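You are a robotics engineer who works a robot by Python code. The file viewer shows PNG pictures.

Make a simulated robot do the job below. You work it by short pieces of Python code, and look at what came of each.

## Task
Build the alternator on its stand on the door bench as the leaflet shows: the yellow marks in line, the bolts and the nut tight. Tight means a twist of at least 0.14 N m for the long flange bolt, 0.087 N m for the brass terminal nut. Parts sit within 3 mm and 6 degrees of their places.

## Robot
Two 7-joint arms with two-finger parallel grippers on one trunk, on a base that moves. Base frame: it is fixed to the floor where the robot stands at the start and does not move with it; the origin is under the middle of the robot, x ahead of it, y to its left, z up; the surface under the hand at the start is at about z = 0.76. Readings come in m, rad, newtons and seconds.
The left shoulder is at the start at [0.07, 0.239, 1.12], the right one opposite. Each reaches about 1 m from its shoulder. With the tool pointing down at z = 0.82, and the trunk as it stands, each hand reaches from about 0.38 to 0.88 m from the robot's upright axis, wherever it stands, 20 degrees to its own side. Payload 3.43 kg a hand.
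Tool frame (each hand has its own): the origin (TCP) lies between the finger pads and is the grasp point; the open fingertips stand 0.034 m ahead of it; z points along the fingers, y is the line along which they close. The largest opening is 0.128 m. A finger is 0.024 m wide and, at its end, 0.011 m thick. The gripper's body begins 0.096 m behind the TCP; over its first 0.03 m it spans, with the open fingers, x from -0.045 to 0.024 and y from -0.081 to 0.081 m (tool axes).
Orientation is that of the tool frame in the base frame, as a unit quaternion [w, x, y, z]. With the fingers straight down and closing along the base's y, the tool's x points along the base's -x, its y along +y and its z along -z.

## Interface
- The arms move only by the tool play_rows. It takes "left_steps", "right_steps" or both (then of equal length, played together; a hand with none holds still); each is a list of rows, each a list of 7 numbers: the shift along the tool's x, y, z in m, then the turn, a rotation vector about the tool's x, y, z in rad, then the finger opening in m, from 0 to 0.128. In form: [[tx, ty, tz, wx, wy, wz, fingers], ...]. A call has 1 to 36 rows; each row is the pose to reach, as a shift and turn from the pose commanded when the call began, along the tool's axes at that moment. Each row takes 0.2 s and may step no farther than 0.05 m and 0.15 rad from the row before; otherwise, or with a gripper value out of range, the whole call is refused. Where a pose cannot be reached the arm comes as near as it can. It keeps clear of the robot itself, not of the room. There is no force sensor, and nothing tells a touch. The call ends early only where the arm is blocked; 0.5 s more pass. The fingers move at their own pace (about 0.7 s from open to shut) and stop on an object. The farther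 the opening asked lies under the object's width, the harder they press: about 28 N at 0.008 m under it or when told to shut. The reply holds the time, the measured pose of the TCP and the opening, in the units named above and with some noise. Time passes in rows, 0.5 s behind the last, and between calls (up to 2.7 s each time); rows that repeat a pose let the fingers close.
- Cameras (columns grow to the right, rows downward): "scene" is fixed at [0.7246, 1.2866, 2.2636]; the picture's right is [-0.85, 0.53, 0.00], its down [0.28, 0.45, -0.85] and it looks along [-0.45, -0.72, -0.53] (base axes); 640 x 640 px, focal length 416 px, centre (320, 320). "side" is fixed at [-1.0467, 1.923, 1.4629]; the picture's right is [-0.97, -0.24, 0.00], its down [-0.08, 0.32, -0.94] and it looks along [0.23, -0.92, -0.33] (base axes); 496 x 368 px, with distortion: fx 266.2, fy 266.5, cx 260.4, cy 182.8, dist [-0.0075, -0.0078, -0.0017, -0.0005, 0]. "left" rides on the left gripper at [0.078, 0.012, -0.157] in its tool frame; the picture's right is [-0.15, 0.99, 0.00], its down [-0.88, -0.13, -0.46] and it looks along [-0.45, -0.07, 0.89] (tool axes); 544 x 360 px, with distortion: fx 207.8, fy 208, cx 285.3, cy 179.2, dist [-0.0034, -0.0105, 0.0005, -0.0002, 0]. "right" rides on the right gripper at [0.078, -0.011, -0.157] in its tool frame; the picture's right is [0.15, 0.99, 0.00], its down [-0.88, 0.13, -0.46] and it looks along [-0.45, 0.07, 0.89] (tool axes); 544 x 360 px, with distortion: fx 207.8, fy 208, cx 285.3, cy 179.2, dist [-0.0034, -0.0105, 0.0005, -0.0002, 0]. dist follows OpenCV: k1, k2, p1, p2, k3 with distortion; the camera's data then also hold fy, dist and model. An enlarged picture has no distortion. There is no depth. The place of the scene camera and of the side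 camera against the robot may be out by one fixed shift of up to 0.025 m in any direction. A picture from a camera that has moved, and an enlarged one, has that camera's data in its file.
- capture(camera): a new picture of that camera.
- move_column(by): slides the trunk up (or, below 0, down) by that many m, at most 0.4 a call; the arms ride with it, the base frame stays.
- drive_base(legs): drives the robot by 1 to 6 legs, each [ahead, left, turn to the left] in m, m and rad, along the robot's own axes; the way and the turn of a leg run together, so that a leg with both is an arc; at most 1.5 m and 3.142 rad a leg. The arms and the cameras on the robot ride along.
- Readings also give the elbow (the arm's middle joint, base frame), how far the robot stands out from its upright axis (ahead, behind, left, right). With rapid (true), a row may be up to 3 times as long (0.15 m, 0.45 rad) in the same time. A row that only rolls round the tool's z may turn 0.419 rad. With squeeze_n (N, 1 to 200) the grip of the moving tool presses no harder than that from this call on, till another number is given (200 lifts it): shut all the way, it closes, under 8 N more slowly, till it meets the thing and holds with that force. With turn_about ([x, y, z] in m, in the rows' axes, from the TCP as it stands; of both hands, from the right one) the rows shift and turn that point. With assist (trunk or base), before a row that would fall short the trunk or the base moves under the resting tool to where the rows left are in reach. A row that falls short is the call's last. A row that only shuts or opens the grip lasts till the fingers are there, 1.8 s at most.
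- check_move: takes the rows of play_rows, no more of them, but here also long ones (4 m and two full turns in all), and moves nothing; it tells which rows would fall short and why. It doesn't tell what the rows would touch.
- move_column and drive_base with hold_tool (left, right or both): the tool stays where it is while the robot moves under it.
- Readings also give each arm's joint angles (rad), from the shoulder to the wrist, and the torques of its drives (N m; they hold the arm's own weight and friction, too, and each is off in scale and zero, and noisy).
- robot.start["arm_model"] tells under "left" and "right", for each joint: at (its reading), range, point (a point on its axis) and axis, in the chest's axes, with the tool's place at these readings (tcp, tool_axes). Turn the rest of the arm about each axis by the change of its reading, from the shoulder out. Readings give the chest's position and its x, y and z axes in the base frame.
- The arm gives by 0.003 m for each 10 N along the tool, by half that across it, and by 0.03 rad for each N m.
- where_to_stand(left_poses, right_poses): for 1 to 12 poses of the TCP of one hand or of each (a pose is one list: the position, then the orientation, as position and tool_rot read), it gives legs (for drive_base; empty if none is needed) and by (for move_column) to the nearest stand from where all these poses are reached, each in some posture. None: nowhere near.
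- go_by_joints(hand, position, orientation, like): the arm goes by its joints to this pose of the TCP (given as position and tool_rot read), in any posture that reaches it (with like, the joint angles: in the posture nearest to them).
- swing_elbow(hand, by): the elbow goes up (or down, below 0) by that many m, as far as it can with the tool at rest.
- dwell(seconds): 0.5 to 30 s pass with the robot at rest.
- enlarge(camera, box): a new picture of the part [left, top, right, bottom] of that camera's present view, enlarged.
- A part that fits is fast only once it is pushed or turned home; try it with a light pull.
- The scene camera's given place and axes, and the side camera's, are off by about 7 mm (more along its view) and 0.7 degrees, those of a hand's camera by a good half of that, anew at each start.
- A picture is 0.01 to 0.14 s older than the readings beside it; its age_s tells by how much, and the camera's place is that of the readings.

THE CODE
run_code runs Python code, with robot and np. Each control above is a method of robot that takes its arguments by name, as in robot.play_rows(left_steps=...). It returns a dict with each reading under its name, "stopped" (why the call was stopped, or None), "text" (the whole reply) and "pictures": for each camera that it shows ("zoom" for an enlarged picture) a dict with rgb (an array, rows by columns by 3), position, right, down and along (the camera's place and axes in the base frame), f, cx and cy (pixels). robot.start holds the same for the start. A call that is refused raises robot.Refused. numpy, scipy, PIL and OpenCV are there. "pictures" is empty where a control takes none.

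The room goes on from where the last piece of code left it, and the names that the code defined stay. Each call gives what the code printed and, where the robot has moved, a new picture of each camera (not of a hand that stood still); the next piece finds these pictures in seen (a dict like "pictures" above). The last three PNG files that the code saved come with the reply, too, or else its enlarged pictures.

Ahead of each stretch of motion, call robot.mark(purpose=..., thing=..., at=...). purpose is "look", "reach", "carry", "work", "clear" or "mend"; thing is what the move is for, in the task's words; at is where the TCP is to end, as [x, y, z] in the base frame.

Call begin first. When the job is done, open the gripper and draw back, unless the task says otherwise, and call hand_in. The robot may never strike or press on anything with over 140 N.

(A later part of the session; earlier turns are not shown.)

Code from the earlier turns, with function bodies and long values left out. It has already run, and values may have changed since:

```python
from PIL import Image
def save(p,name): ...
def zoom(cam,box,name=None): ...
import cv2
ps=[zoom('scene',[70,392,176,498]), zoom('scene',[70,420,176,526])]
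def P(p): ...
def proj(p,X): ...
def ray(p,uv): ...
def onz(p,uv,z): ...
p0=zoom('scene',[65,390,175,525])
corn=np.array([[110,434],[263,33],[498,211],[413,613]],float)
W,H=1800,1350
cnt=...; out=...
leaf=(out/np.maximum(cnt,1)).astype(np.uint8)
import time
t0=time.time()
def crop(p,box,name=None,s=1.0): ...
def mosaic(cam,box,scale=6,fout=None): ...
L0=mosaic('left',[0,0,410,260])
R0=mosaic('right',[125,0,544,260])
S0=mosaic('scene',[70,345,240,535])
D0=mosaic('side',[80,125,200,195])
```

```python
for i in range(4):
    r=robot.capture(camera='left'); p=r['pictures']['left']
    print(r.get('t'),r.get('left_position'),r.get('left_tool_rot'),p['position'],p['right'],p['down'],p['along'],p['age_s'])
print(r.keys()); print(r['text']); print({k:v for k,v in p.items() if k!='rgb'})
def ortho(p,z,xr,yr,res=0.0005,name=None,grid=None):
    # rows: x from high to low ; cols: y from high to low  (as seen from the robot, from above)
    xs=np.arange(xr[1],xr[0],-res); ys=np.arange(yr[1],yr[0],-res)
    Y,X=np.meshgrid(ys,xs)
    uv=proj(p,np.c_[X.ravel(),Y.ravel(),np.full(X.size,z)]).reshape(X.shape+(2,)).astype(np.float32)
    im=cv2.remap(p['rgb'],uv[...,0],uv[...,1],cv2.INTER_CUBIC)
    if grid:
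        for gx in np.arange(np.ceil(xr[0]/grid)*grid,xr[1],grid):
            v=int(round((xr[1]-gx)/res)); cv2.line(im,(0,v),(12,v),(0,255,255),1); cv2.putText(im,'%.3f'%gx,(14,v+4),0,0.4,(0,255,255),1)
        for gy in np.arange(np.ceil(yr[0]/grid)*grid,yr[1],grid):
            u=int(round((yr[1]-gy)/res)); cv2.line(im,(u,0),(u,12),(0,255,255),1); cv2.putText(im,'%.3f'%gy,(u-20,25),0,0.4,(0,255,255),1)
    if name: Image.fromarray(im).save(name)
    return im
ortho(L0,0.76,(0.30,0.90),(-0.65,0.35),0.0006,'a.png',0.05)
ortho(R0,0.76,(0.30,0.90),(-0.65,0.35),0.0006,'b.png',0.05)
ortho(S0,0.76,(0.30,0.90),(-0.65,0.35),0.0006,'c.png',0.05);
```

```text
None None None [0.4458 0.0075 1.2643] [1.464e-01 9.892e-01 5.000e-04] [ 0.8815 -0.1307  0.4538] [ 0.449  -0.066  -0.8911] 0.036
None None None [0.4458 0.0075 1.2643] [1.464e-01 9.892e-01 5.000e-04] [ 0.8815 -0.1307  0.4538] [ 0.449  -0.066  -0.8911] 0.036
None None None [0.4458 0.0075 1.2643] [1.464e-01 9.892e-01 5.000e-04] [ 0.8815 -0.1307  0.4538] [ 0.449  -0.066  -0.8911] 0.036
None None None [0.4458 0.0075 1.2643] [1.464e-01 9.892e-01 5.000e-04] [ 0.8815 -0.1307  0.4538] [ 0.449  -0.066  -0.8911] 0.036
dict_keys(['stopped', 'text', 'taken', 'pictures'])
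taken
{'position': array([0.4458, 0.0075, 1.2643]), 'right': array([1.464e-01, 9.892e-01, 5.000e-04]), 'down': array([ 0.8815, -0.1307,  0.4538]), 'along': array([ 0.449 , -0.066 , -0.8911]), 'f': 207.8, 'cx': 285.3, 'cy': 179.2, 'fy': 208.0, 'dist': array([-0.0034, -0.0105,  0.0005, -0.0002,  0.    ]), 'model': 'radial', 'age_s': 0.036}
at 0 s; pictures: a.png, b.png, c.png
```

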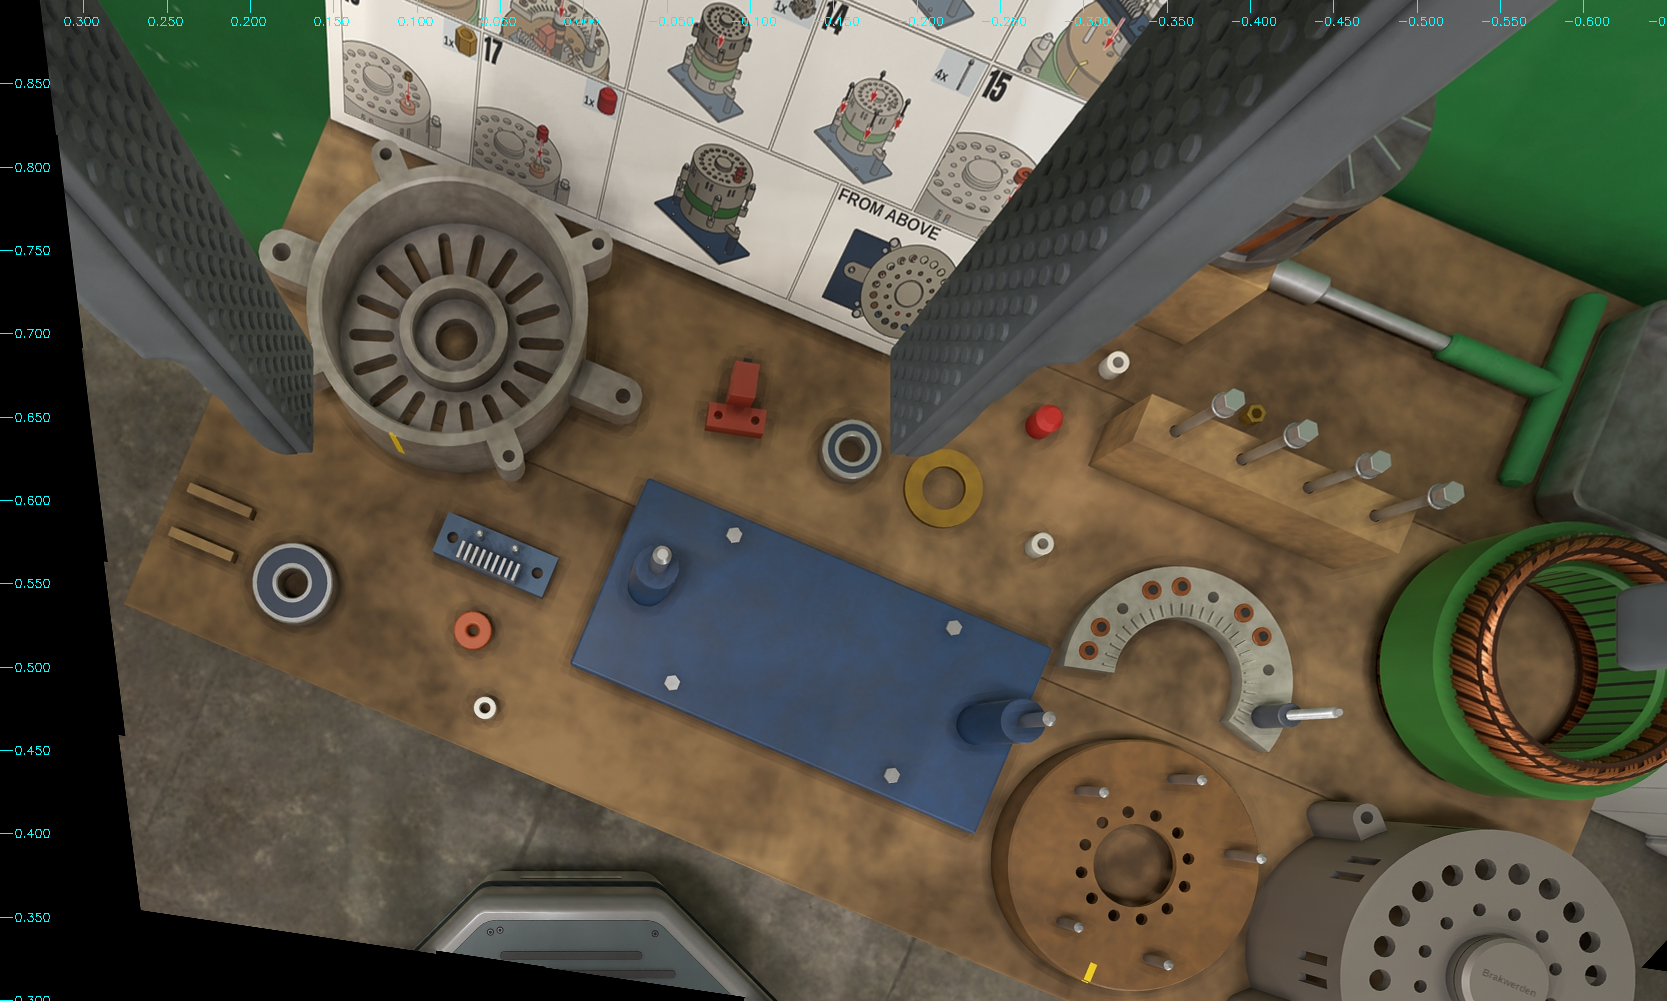

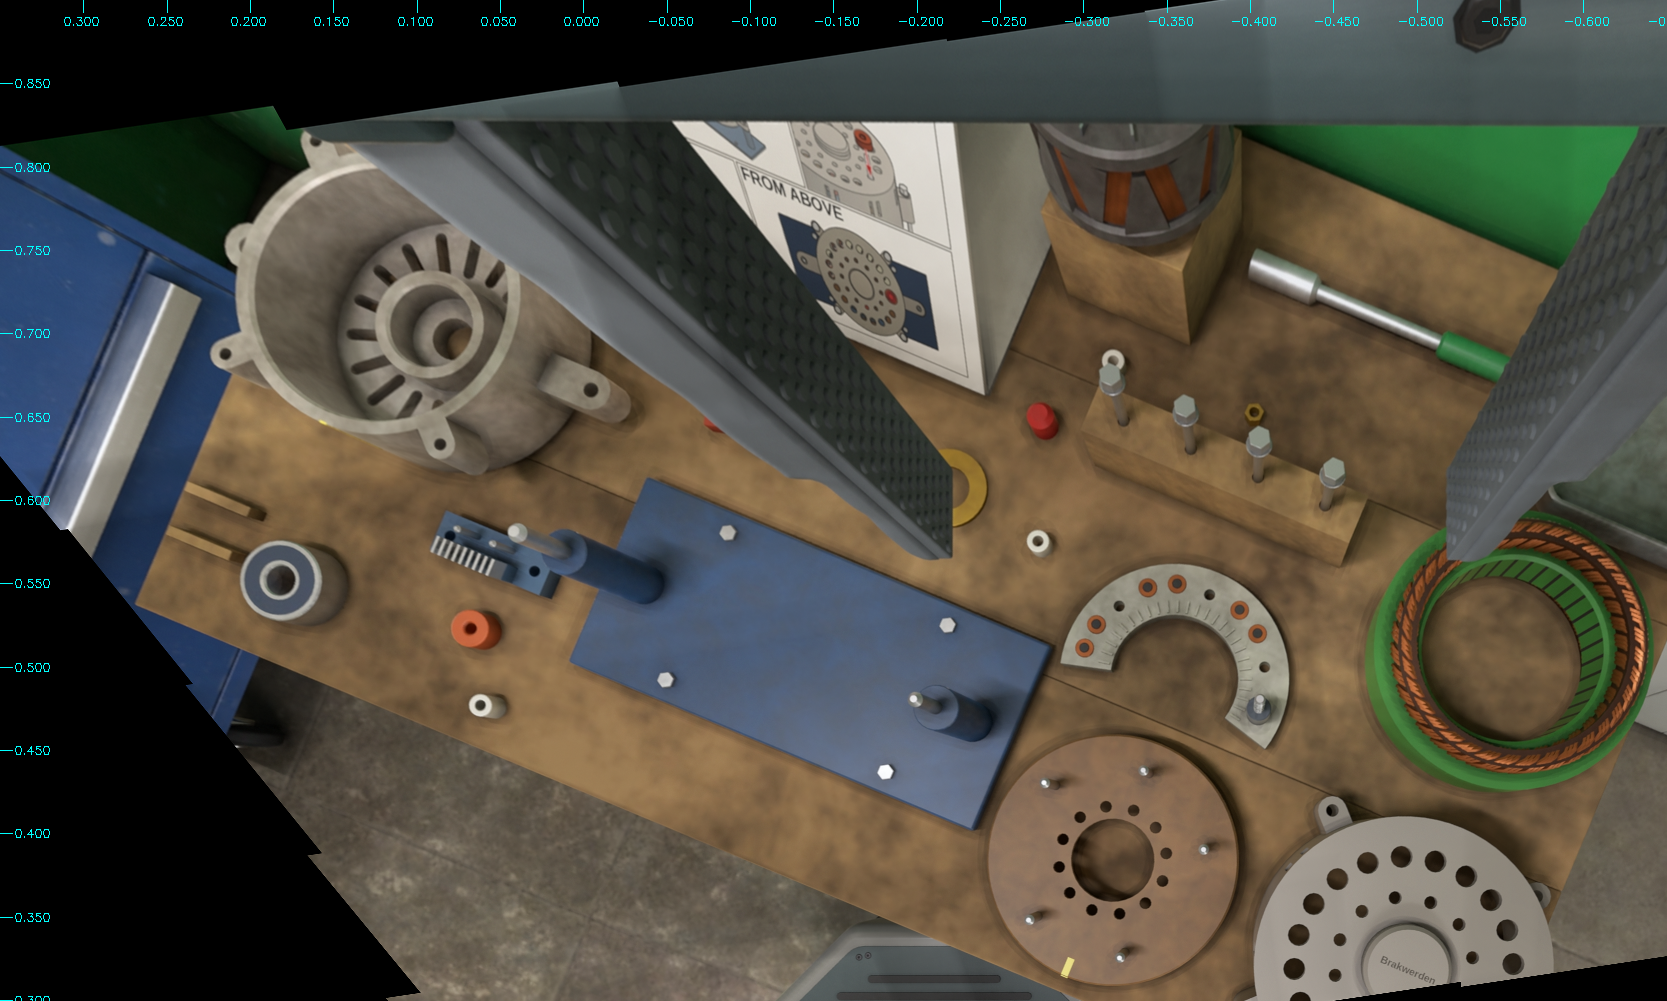

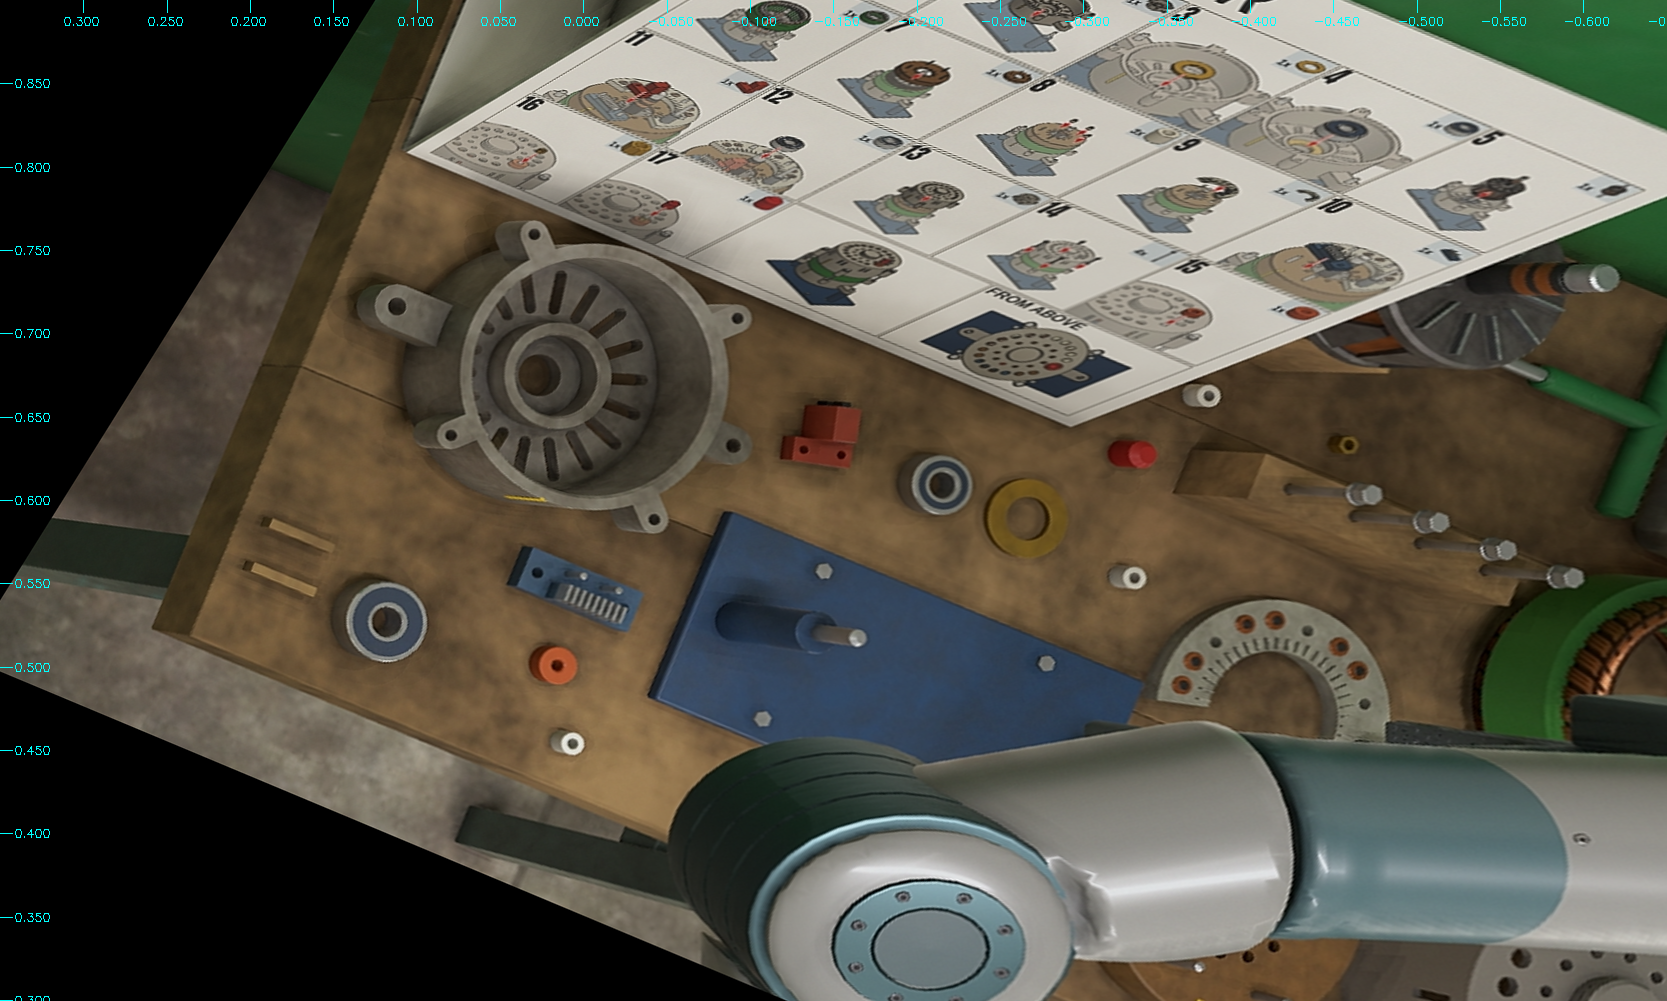

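```python
np.set_printoptions(precision=4,suppress=True,linewidth=160)
def tri_rays(rays):
    A=np.zeros((3,3));b=np.zeros(3)
    for C,d in rays:
        M=np.eye(3)-np.outer(d,d);A+=M;b+=M@C
    X=np.linalg.solve(A,b)
    return X,[np.linalg.norm(np.cross(X-C,d)) for C,d in rays]
def o2uv(p,u,v): return proj(p,[0.90-v*0.0006,0.35-u*0.0006,0.76])[0]
F={'hex1':[(734,535),(728,533),(824,571)],'hex2':[(954,628),(947,625),(1046,663)],'hex3':[(672,683),(665,679),(763,719)],'hex4':[(892,775),(885,772),None],
'pinL':[(662,555),(517,532),(857,637)],'pinR':[(1049,719),(916,699),None],'postL':[(657,571),(560,553),(818,632)],'postR':[(1024,720),(935,706),None],
'washer':[(943,488),(947,488),(1026,517)],'bigbear':[(292,582),(281,580),(387,622)],'orange':[(473,630),(470,628),(557,665)],
'sp1':[(485,708),(480,705),(572,743)],'sp2':[(1042,544),(1038,541),(1134,578)],'sp3':[(1118,362),(1113,360),(1209,396)],'cap':[(1049,418),(1040,415),(1143,454)],'nut':[(1257,413),(1254,411),(1349,444)],
'b1':[(1234,399),(1110,376),(1369,494)],'b2':[(1308,430),(1184,406),(1437,522)],'b3':[(1380,461),(1259,437),(1504,550)],'b4':[(1453,492),(1333,469),(1572,577)],
'b1base':[(1175,431),(1123,422),(1289,490)],
'fh_earR':[(623,395),(591,390),(733,445)],'fh_lugFR':[(509,456),(440,444),(654,519)],'fh_boss':[(453,329),(429,324),(552,376)],'fh_rim':[(447,304),(378,294),(594,376)],
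'regholeR':[(537,573),(534,571),None],'regholeL':[(453,537),(450,535),(537,572)],
'plate_c':[(1133,865),(1112,860),None],'stud1':[(1104,792),(1045,783),None],'stud2':[(1202,780),(1144,771),None],'stud3':[(1261,858),(1203,850),None],'stud4':[(1079,928),(1030,920),None],'stud5':[(1168,965),(1120,958),None],
'rect_h1':[(1122,608),(1119,606),(1215,642)],'rect_h2':[(1213,597),(1209,594),(1307,631)],'rect_h3':[(1268,670),(1264,667),(1365,704)],'rect_post':[(1339,712),(1259,699),None],
'rh_lug':[(1366,817),(1332,810),None],'rh_top':[(1488,976),(1403,967),None],'rh_boss':[(1510,982),(1407,970),None],'benchcorner':[(126,605),(135,604),(190,635)]}
X3={}
for k,v in F.items():
    X,e=tri_rays([ray(p,o2uv(p,*uv)) for p,uv in zip((L0,R0),v[:2])]); X3[k]=X
    print(k,X,np.round(e[0]*1000,1))
```

```text
hex1 [ 0.5783 -0.0897  0.764 ] 0.3
hex2 [ 0.523  -0.2202  0.765 ] 0.6
hex3 [ 0.4907 -0.0527  0.7648] 0.9
hex4 [ 0.4358 -0.1834  0.765 ] 0.7
pinL [ 0.5485 -0.0387  0.839 ] 0.5
pinR [ 0.466  -0.2349  0.8385] 0.9
postL [ 0.5461 -0.0386  0.8162] 1.1
postR [ 0.4664 -0.2345  0.8157] 0.8
washer [ 0.6083 -0.2171  0.7572] 0.2
bigbear [0.5496 0.1726 0.7667] 0.2
orange [0.5222 0.0659 0.7619] 0.5
sp1 [0.4757 0.0586 0.7633] 0.7
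sp2 [ 0.5735 -0.2736  0.7631] 0.7
sp3 [ 0.6813 -0.3185  0.7638] 0.2
cap [ 0.6469 -0.2758  0.7665] 0.3
nut [ 0.6515 -0.4023  0.7626] 0.3
b1 [ 0.6279 -0.3302  0.8361] 0.3
b2 [ 0.612  -0.367   0.8374] 0.1
b3 [ 0.5966 -0.404   0.837 ] 0.3
b4 [ 0.5806 -0.4406  0.8374] 0.2
b1base [ 0.6276 -0.3297  0.7951] 0.2
fh_earR [ 0.6542 -0.0225  0.7801] 0.1
fh_lugFR [0.6122 0.0416 0.8004] 0.3
fh_boss [0.6953 0.0761 0.7747] 0.2
fh_rim [0.6952 0.0759 0.8002] 0.7
regholeR [0.5563 0.0277 0.7619] 0.5
regholeL [0.5778 0.0779 0.7619] 0.5
plate_c [ 0.3838 -0.3198  0.7749] 0.9
stud1 [ 0.4272 -0.2877  0.7991] 0.7
stud2 [ 0.4338 -0.3418  0.7993] 0.7
stud3 [ 0.3906 -0.3741  0.7996] 0.6
stud4 [ 0.351  -0.2775  0.7928] 1.1
stud5 [ 0.3301 -0.3275  0.7927] 1.0
rect_h1 [ 0.5352 -0.3218  0.7624] 0.4
rect_h2 [ 0.5419 -0.3755  0.7634] 0.7
rect_h3 [ 0.4984 -0.4082  0.7634] 0.7
rect_post [ 0.4706 -0.4044  0.8138] 0.7
rh_lug [ 0.4125 -0.4462  0.7849] 0.9
rh_top [ 0.3302 -0.4794  0.818 ] 0.7
rh_boss [ 0.3303 -0.4792  0.8286] 1.1
benchcorner [0.5387 0.2773 0.7545] 0.6
at 0 s; pictures: none, as the robot has not moved
```

```python
Lf=mosaic('left',[85,130,530,330],scale=3)
save(Lf,'a.png'); print(Lf['rgb'].shape,Lf['f'])
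D1=mosaic('side',[80,85,200,195]); crop(D1,[0,0,2000,2000],'b.png',2)
S1=mosaic('scene',[140,290,246,420]); crop(S1,[0,0,2000,2000],'c.png',1.5);
```

```text
(627, 1388, 3) 619.4
at 0 s; pictures: a.png, b.png, c.png
```

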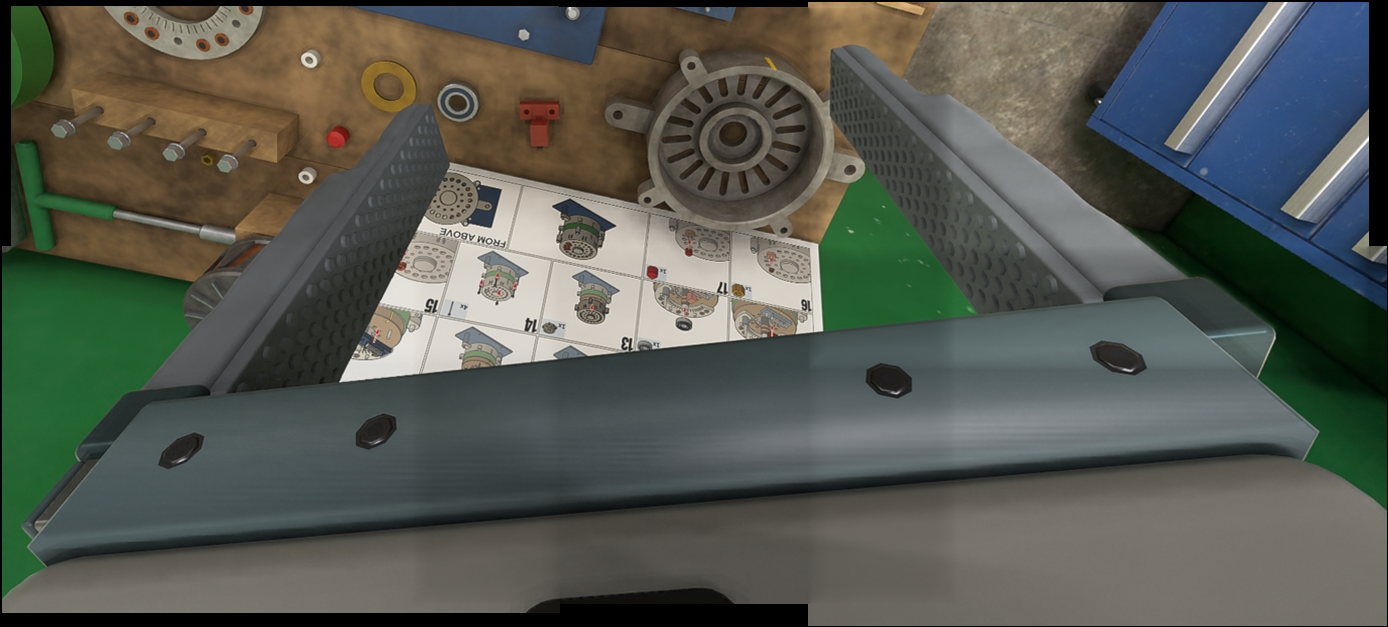

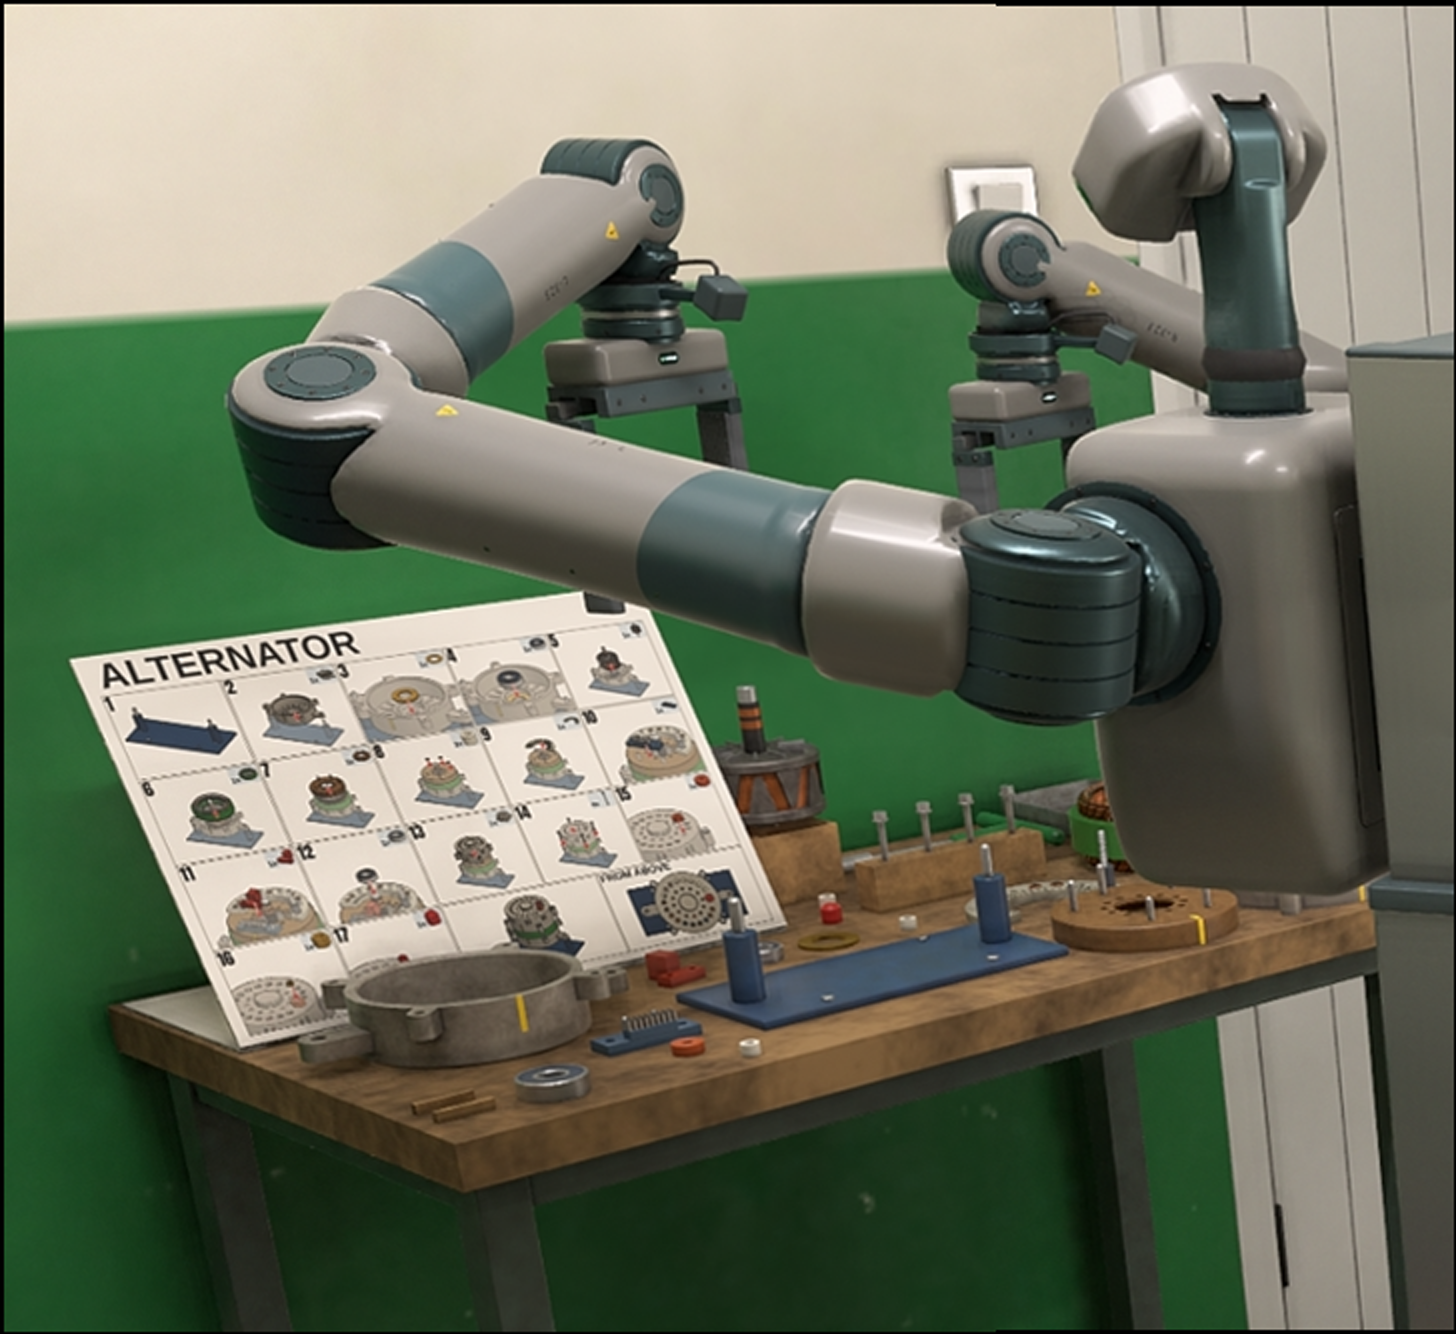

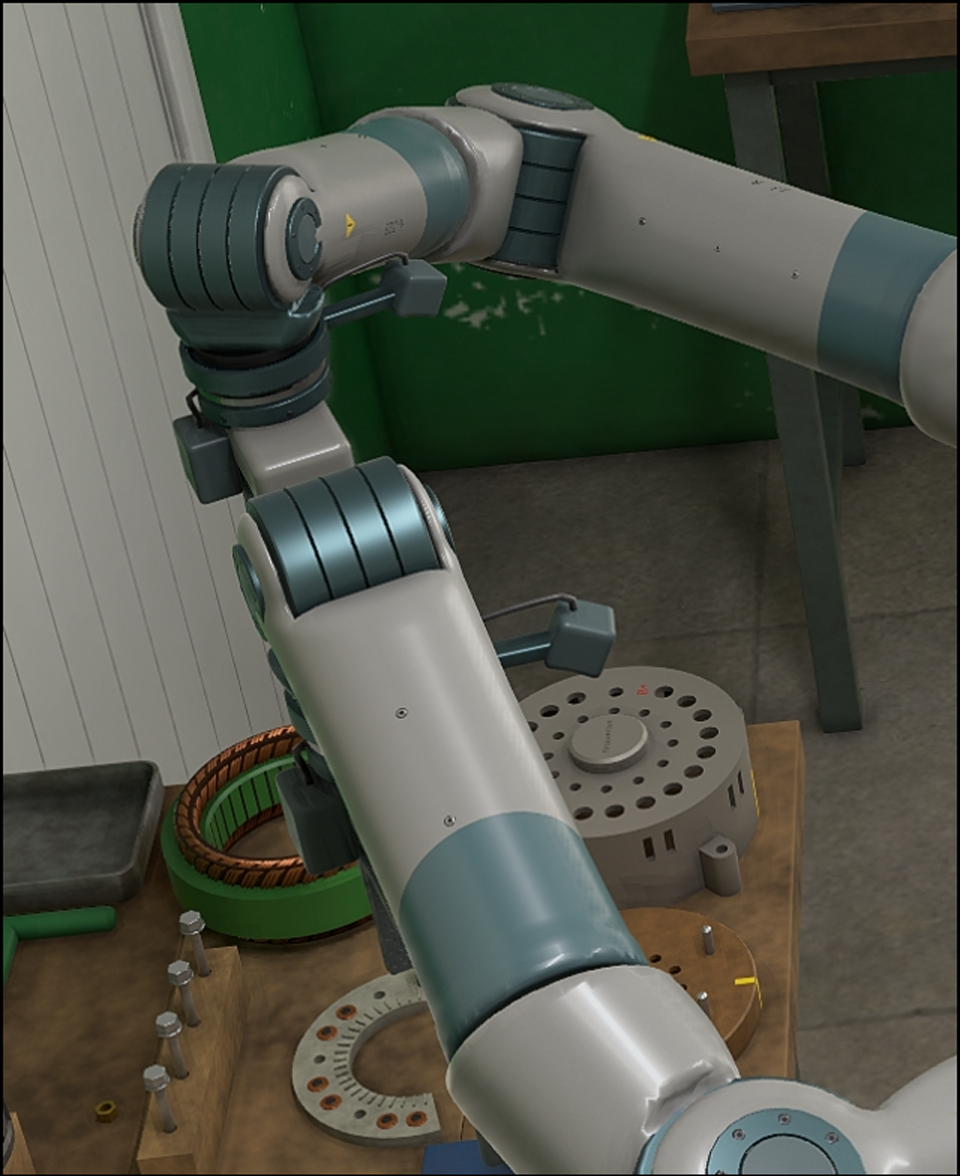

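```python
Lw=zoom('left',[0,0,544,360]); Rw=zoom('right',[0,0,544,360])
print(Lw['f'],Lw['cx'],Lw['cy'],Lw['rgb'].shape,Rw['f'])
La=mosaic('left',[380,0,544,360],scale=2); crop(La,[0,0,2000,2000],'a.png',1.2)
Ra=mosaic('right',[380,60,544,360],scale=2); crop(Ra,[0,0,2000,2000],'b.png',1.2)
print(La['f'],La['cx'],La['cy'],Ra['f'],Ra['cx'],Ra['cy'])
```

```text
175.4 285.9 179.2 (358, 544, 3) 175.4
395.7 27.72218966435802 376.19960042621204 393.6 27.144827586206898 238.9
at 0 s; pictures: a.png, b.png
```

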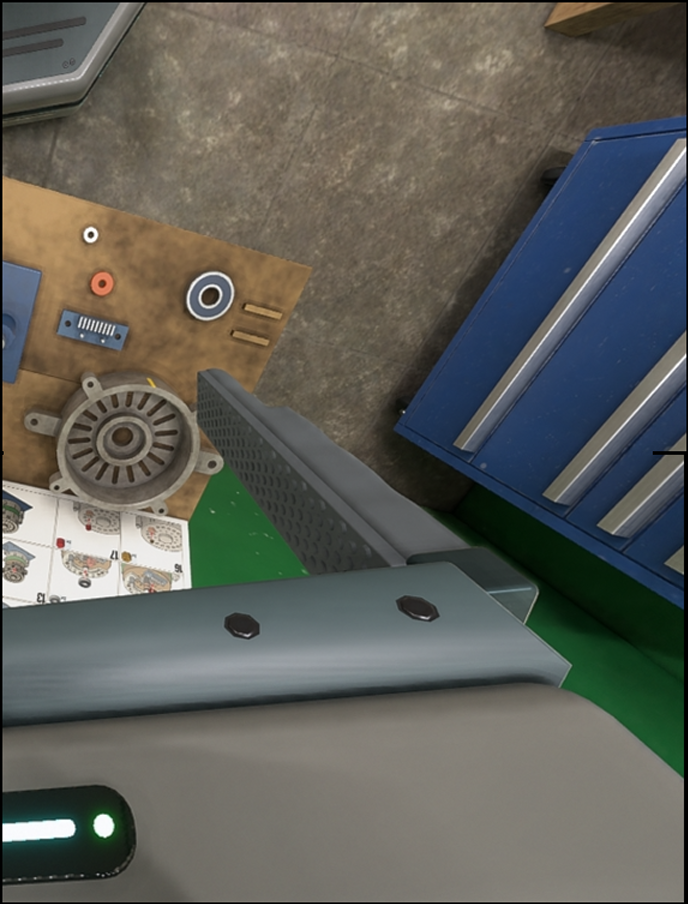

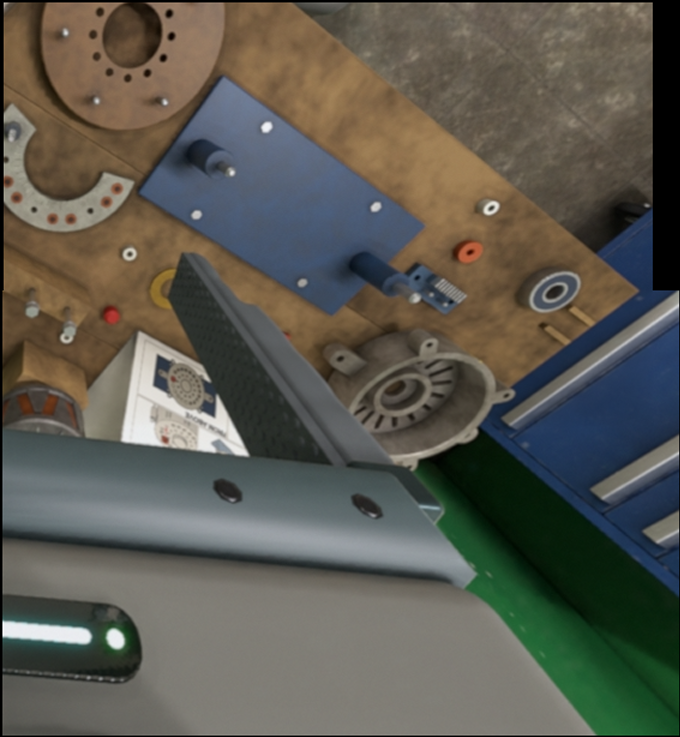

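```python
from scipy.spatial.transform import Rotation as Rot, Slerp
from scipy.optimize import least_squares
from scipy.ndimage import map_coordinates, gaussian_filter
CAL={c:np.zeros(6) for c in ('left','right','scene','side')}
D1['cam']='side';S1['cam']='scene'
def orthon(R):
    U,_,Vt=np.linalg.svd(R); return U@Vt
def P(p,cal=None,d=None):
    if 'R0' not in p: p['R0']=orthon(np.array([p['right'],p['down'],p['along']]))
    R=p['R0']; C=np.array(p['position'],float)
    c=CAL[p['cam']] if cal is None else cal
    c=c+(p.get('d',np.zeros(6)) if d is None else d)
    C=C+R.T@c[3:]; R=Rot.from_rotvec(c[:3]).as_matrix()@R
    K=np.array([[p['f'],0,p['cx']],[0,p['f'],p['cy']],[0,0,1]])
    return K,R,C
def onz_many(KRC,uv,z):
    K,R,C=KRC; d=(np.c_[uv,np.ones(len(uv))]@np.linalg.inv(K).T)@R
    return C+d*((z-C[2])/d[:,2])[:,None]
def sample(p,X):
    uv=proj(p,X.reshape(-1,3)).astype(np.float32).reshape(X.shape[:-1]+(2,))
    return cv2.remap(p['rgb'],uv[...,0],uv[...,1],cv2.INTER_CUBIC).astype(np.float32)
def patch(p,c,half,res):
    n=int(round(half/res)); g=np.arange(-n,n+1)*res
    Y,X=np.meshgrid(c[1]-g,c[0]-g)
    return sample(p,np.stack([X,Y,np.full(X.shape,c[2])],-1)),n
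def fitc(p,c,r,sc=0.002,sr=0.001,arc=None,pol=0,cap=None):
    """horizontal circle near centre c, radius r; arc: list of (a0,a1) deg in base xy. returns dict"""
    c=np.array(c,float); K,R,C=P(p); foot=np.linalg.norm(C-c)/p['f']*((c-C)@R[2]/np.linalg.norm(C-c)); res=max(foot*0.6,r/500)
    im,n=patch(p,c,r+sc+sr+8*res,res)
    im=cv2.GaussianBlur(im,(0,0),1.2); im=np.sqrt(np.maximum(im,1))*16
    gv=-np.gradient(im,axis=0); gu=-np.gradient(im,axis=1)
    N=int(np.clip(2*np.pi*r/res/2.5,32,180)); a=np.arange(N)*2*np.pi/N
    if arc is not None:
        m=np.zeros(N,bool)
        for a0,a1 in arc: m|=((np.degrees(a)-a0)%360)<=(a1-a0)
        a=a[m]
    ca,sa=np.cos(a),np.sin(a)
    def G(dx,dy,rr):
        x=dx[...,None]+rr[...,None]*ca; y=dy[...,None]+rr[...,None]*sa
        sh=x.shape; u=(n-y/res).astype(np.float32).reshape(-1,len(a)); v=(n-x/res).astype(np.float32).reshape(-1,len(a))
        out=[]
        for i in range(0,len(u),30000):
            g=cv2.remap(gv,u[i:i+30000],v[i:i+30000],cv2.INTER_LINEAR)*ca[None,:,None]+cv2.remap(gu,u[i:i+30000],v[i:i+30000],cv2.INTER_LINEAR)*sa[None,:,None]
            out.append(np.linalg.norm(g,axis=-1) if pol==0 else np.maximum(pol*g.mean(-1)*1.7,0))
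        return np.concatenate(out).reshape(sh)
    st=max(res*1.2,sc/14); gs=np.arange(-int(sc/st),int(sc/st)+1)*st; rs=r+np.arange(-int(sr/(res*1.2)),int(sr/(res*1.2))+1)*res*1.2
    DX,DY,RR=np.meshgrid(gs,gs,rs,indexing='ij'); s=np.sqrt(G(DX,DY,RR)).mean(-1)
    i=np.unravel_index(s.argmax(),s.shape); q=np.array([DX[i],DY[i],RR[i]])
    for it in range(3):
        t=np.arange(-12,13)*res*0.25
        g=G(np.full(t.shape,q[0]),np.full(t.shape,q[1]),q[2]+t); k=g.argmax(0); ok=(k>0)&(k<len(t)-1); pk=g.max(0)
        w=np.maximum(g-0.6*pk,0); off=(w*t[:,None]).sum(0)/np.maximum(w.sum(0),1e-9)
        ok&=pk>0.3*np.median(pk)
        pts=np.c_[q[0]+(q[2]+off)*ca,q[1]+(q[2]+off)*sa][ok]
        if len(pts)<6: return None
        fr=lambda z:np.hypot(pts[:,0]-z[0],pts[:,1]-z[1])-z[2]
        q=least_squares(lambda z:np.r_[fr(z)/res,(z[2]-r)/max(sr,1e-5)*(3 if sr<res else 0.3)],q,loss='cauchy',f_scale=0.5,x_scale=res).x
    e=fr(q); inl=np.abs(e)<1.2*res
    X=np.c_[c[0]+pts[inl,0],c[1]+pts[inl,1],np.full(inl.sum(),c[2])]
    return dict(c=np.array([c[0]+q[0],c[1]+q[1],c[2]]),r=q[2],uv=proj(p,X),frac=inl.sum()/len(a),rms=np.std(e[inl]),view=p,res=res)
def circ(c,r,n=90):
    a=np.linspace(0,2*np.pi,n); return np.c_[c[0]+r*np.cos(a),c[1]+r*np.sin(a),np.full(n,c[2])]
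def tile(p,c,half,px=300,circles=(),pts=(),label=None):
    res=2*half/px; im,n=patch(p,c,half,res); im=np.clip(im,0,255).astype(np.uint8)[:px,:px].copy()
    def tp(uv): 
        X=onz_many(P(p),uv,c[2]); return np.c_[n-(X[:,1]-c[1])/res,n-(X[:,0]-c[0])/res]
    for cc,rr in circles:
        for u in tp(proj(p,circ(cc,rr,48))): cv2.circle(im,(int(round(u[0]*16)),int(round(u[1]*16))),8,(0,255,255),-1,cv2.LINE_AA,4)
    for X in pts:
        u=tp(proj(p,X))
        for w in u: cv2.drawMarker(im,(int(round(w[0])),int(round(w[1]))),(255,0,255),cv2.MARKER_CROSS,7,1)
    if label: cv2.putText(im,label,(2,12),0,0.42,(255,255,255),1,cv2.LINE_AA)
    return im
def sheet(ims,cols,name):
    h=max(i.shape[0] for i in ims);w=max(i.shape[1] for i in ims); rows=-(-len(ims)//cols)
    out=np.zeros((rows*h,cols*w,3),np.uint8)
    for k,i in enumerate(ims): out[k//cols*h:k//cols*h+i.shape[0],k%cols*w:k%cols*w+i.shape[1]]=i
    Image.fromarray(out).save(name)
# rough point calibration of scene and side against the hand cameras
Dp={'pinL':(736,901),'pinR':(985,847),'b1':(880,813),'b2':(923,804),'b3':(965,795),'b4':(1007,787),'benchcorner':(459,1147),'orange':(688,1042),'sp1':(750,1042),'bigbear':(553,1073),'hex3':(828,996),'hex4':(993,956),'rect_post':(1101,831),'washer':(828,939),'cap':(831,905),'stud4':(1150,896),'stud1':(1072,882),'sp2':(908,917)}
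def pnp(p,obs):
    X=np.array([o[0] for o in obs]);uv=np.array([o[1] for o in obs],float)
    def f(c):
        K,R,C=P(p,cal=c); x=(X-C)@R.T@K.T; return np.r_[(x[:,:2]/x[:,2:]-uv).ravel(),c[:3]/0.012,c[3:]/0.02]
    s=least_squares(f,np.zeros(6),loss='soft_l1'); print(s.x,np.round(s.fun[:-6],1)); return s.x
CAL['scene']=pnp(S0,[(X3[k],o2uv(S0,*v[2])) for k,v in F.items() if v[2]])
CAL['side']=pnp(D1,[(X3[k],(np.array(v)+0.5)/2-0.5) for k,v in Dp.items()])
def tri(*obs): return tri_rays([ray(p,uv) for p,uv in obs])
dd=lambda u,v:((u+0.5)/2-0.5,(v+0.5)/2-0.5)
print('rotor top',tri((S0,(332,343)),(D1,dd(746,688))))
print('leaf TL',tri((S0,(35,823)),(D1,dd(70,659))))
print('leaf BL',tri((S0,(420,1049)),(D1,dd(240,1046))))
print('leaf BR',tri((S0,(529,540)),(D1,dd(789,925)),(R0,(1272,1297))))
print('leaf TR',tri((S0,(230,315)),(D1,dd(640,590))))
print('wheel',onz(La,(400/1.2,408/1.2),0.05),'wall foot',onz(La,(445/1.2,513/1.2),0.0),onz(Lw,(0,0),0))
```

```text
[ 0.0118 -0.0018 -0.0039  0.005   0.0116 -0.0287] [-0.2  0.8 -0.2 -0.5 -0.8  0.3 -0.2 -0.2  2.8 -2.1  0.9 -0.7 -0.3  3.2 -0.3 -0.2 -0.  -0.4 -0.3  0.5  0.   0.4  0.4  0.6  1.  -0.4  0.  -0.8  0.1 -1.1 -0.5
 -0.4  0.6 -0.3  0.1  0.5 -0.2  0.7  0.1  0.4 -1.6 -1.6  0.7  1.2 -0.1  0.7 -0.3  0.4 -0.6  0.  -0.2  0.5  0.6 -2. ]
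[ 0.0066 -0.0026  0.0015 -0.0001  0.0258 -0.0376] [-0.3 -0.1  0.3  0.1  0.1 -0.3  0.  -0.8 -0.  -0.3 -0.5 -0.7 -0.4 -2.6  0.4 -0.   0.5 -0.  -0.7  1.8  0.4  0.2  0.1 -0.2 -0.4 -0.9  0.8  0.4  0.2  1.4 -0.2
  1.4 -0.3  0.2  0.2  0.5]
rotor top (array([ 0.748 , -0.3403,  0.933 ]), [np.float64(0.00020077490722688525), np.float64(0.00020077490722690352)])
leaf TL (array([0.9687, 0.0932, 1.0242]), [np.float64(0.0005254908890033557), np.float64(0.0005254908890029874)])
leaf BL (array([0.8292, 0.1523, 0.7615]), [np.float64(2.4148861795574637e-05), np.float64(2.4148861795302065e-05)])
leaf BR (array([ 0.6631, -0.241 ,  0.7604]), [np.float64(0.000377242487901532), np.float64(0.0006123593769633902), np.float64(0.0005394999891750133)])
leaf TR (array([ 0.8037, -0.3016,  1.0192]), [np.float64(0.000613360879923192), np.float64(0.0006133608799230125)])
Traceback (most recent call last):
  File "code10", line 96, in <module>
    print('wheel',onz(La,(400/1.2,408/1.2),0.05),'wall foot',onz(La,(445/1.2,513/1.2),0.0),onz(Lw,(0,0),0))
                                                                                           ~~~^^^^^^^^^^^^
  File "code3", line 12, in onz
    C,d=ray(p,uv); return C+d*(z-C[2])/d[2]
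        ~~~^^^^^^
  File "code3", line 10, in ray
    K,R,C=P(p); d=R.T@np.linalg.inv(K)@np.array([uv[0],uv[1],1.]); return C,d/np.linalg.norm(d)
          ~^^^
  File "code10", line 12, in P
    c=CAL[p['cam']] if cal is None else cal
          ~^^^^^^^
KeyError: 'cam'
at 0 s; pictures: none, as the robot has not moved
```

```python
_zoom=zoom
def zoom(cam,box,name=None):
    r=robot.enlarge(camera=cam,box=[int(b) for b in box]); p=r['pictures']['zoom']; p['cam']=cam
    if name: save(p,name)
    return p
Lw['cam']='left';Rw['cam']='right'
print('wheel',onz(La,(400/1.2,408/1.2),0.05),'wall foot',onz(La,(445/1.2,513/1.2),0.0))
def solve_circle(fits,c,r,fixz=False,fixr=False):
    def f(q):
        o=[]
        z=c[2] if fixz else q[2]; rr=r if fixr else q[3]
        for ft in fits:
            X=onz_many(P(ft['view']),ft['uv'],z); o.append((np.hypot(X[:,0]-q[0],X[:,1]-q[1])-rr)/ft['res']*np.sqrt(30/max(len(X),30)))
        return np.r_[np.concatenate(o),(q[2]-c[2])/0.01,(q[3]-r)/0.01]
    s=least_squares(f,np.r_[c,r],x_scale=0.001,loss='soft_l1'); q=s.x
    return np.array([q[0],q[1],c[2] if fixz else q[2]]),(r if fixr else q[3])
LM={}
def meas(name,views,c,r,show=None,half=None,fixz=False,fixr=False,px=220,**kw):
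    fits=[f for f in (fitc(p,c,r,**kw) for p in views) if f]
    cc,rr=solve_circle(fits,np.array(c,float),r,fixz or len(fits)<2,fixr)
    res=[]
    for f in fits:
        X=onz_many(P(f['view']),f['uv'],cc[2]); s=least_squares(lambda z:(np.hypot(X[:,0]-z[0],X[:,1]-z[1])-z[2])*1e3,[cc[0],cc[1],rr],x_scale=0.001).x
        res.append('(%.2f %.2f r%.2f f%.1f)'%((s[0]-cc[0])*1e3,(s[1]-cc[1])*1e3,s[2]*1e3,f['frac']))
    print('%-10s'%name,cc,'r=%.2f'%(rr*1e3),' '.join(res))
    LM[name]=dict(c=cc,r=rr,fits=fits)
    if show is not None:
        for f in fits: show.append(tile(f['view'],cc,half or rr*1.35+0.002,px,[(cc,rr)],label=name))
    return cc,rr
sh=[];V3=[L0,R0,S0]
meas('fh_rimO',V3,[0.6953,0.0761,0.800],0.077,sh,sr=0.002)
meas('fh_rimI',V3,[0.6953,0.0761,0.800],0.070,None,sr=0.002)
meas('fh_bossO',V3,[0.6953,0.0761,0.775],0.031,sh,sr=0.002)
meas('fh_bossI',V3,[0.6953,0.0761,0.775],0.024,sh,sr=0.002)
meas('fh_seatI',[L0,S0],[0.6953,0.0761,0.760],0.012,sh,sr=0.002,half=0.03)
meas('fh_earR',V3,X3['fh_earR'],0.0045,sh,sc=0.0015,half=0.02)
meas('fh_lugFR',V3,X3['fh_lugFR'],0.003,sh,sc=0.0015,half=0.012)
meas('bigbearO',V3,X3['bigbear'],0.023,sh,sr=0.0015)
meas('washerO',V3,X3['washer'],0.0235,sh,sr=0.0015)
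sheet(sh,6,'a.png')
```

```text
wheel [1.0729 0.9323 0.05  ] wall foot [1.4948 1.1851 0.    ]
fh_rimO    [0.6954 0.0756 0.8007] r=77.63 (-0.04 0.34 r77.73 f0.8) (0.18 -0.21 r77.64 f0.6) (-0.18 -0.34 r77.56 f0.8)
fh_rimI    [0.6953 0.0756 0.7991] r=69.22 (0.07 0.32 r69.46 f0.9) (-0.19 0.06 r68.88 f0.7) (-0.22 -0.33 r69.31 f0.9)
fh_bossO   [0.6953 0.0756 0.7754] r=31.48 (0.09 0.33 r31.51 f0.9) (-0.03 -0.17 r31.44 f0.9) (-0.12 -0.36 r31.47 f1.0)
fh_bossI   [0.6951 0.0757 0.7742] r=24.09 (-0.05 0.29 r24.26 f0.9) (0.05 -0.13 r23.91 f0.9) (-0.03 -0.31 r24.13 f1.0)
fh_seatI   [0.695  0.0759 0.7629] r=12.42 (-0.05 0.03 r12.44 f1.0) (0.12 -0.06 r12.39 f1.0)
fh_earR    [ 0.6539 -0.0225  0.7805] r=4.05 (-0.07 0.20 r4.17 f1.0) (0.12 -0.11 r3.97 f1.0) (-0.20 -0.20 r3.94 f1.0)
fh_lugFR   [0.6123 0.0417 0.8006] r=3.13 (-0.21 0.28 r3.29 f1.0) (0.23 -0.14 r3.03 f1.0) (-0.12 -0.26 r3.04 f1.0)
bigbearO   [0.5491 0.1718 0.7676] r=23.76 (-0.15 0.47 r23.57 f0.9) (0.43 -0.23 r23.91 f0.7) (-0.23 -0.43 r23.78 f1.0)
washerO    [ 0.6086 -0.2172  0.7573] r=23.55 (-0.28 0.01 r23.57 f0.9) (0.28 -0.16 r23.42 f0.6) (-0.01 0.05 r23.54 f0.9)
at 0 s; pictures: a.png
```

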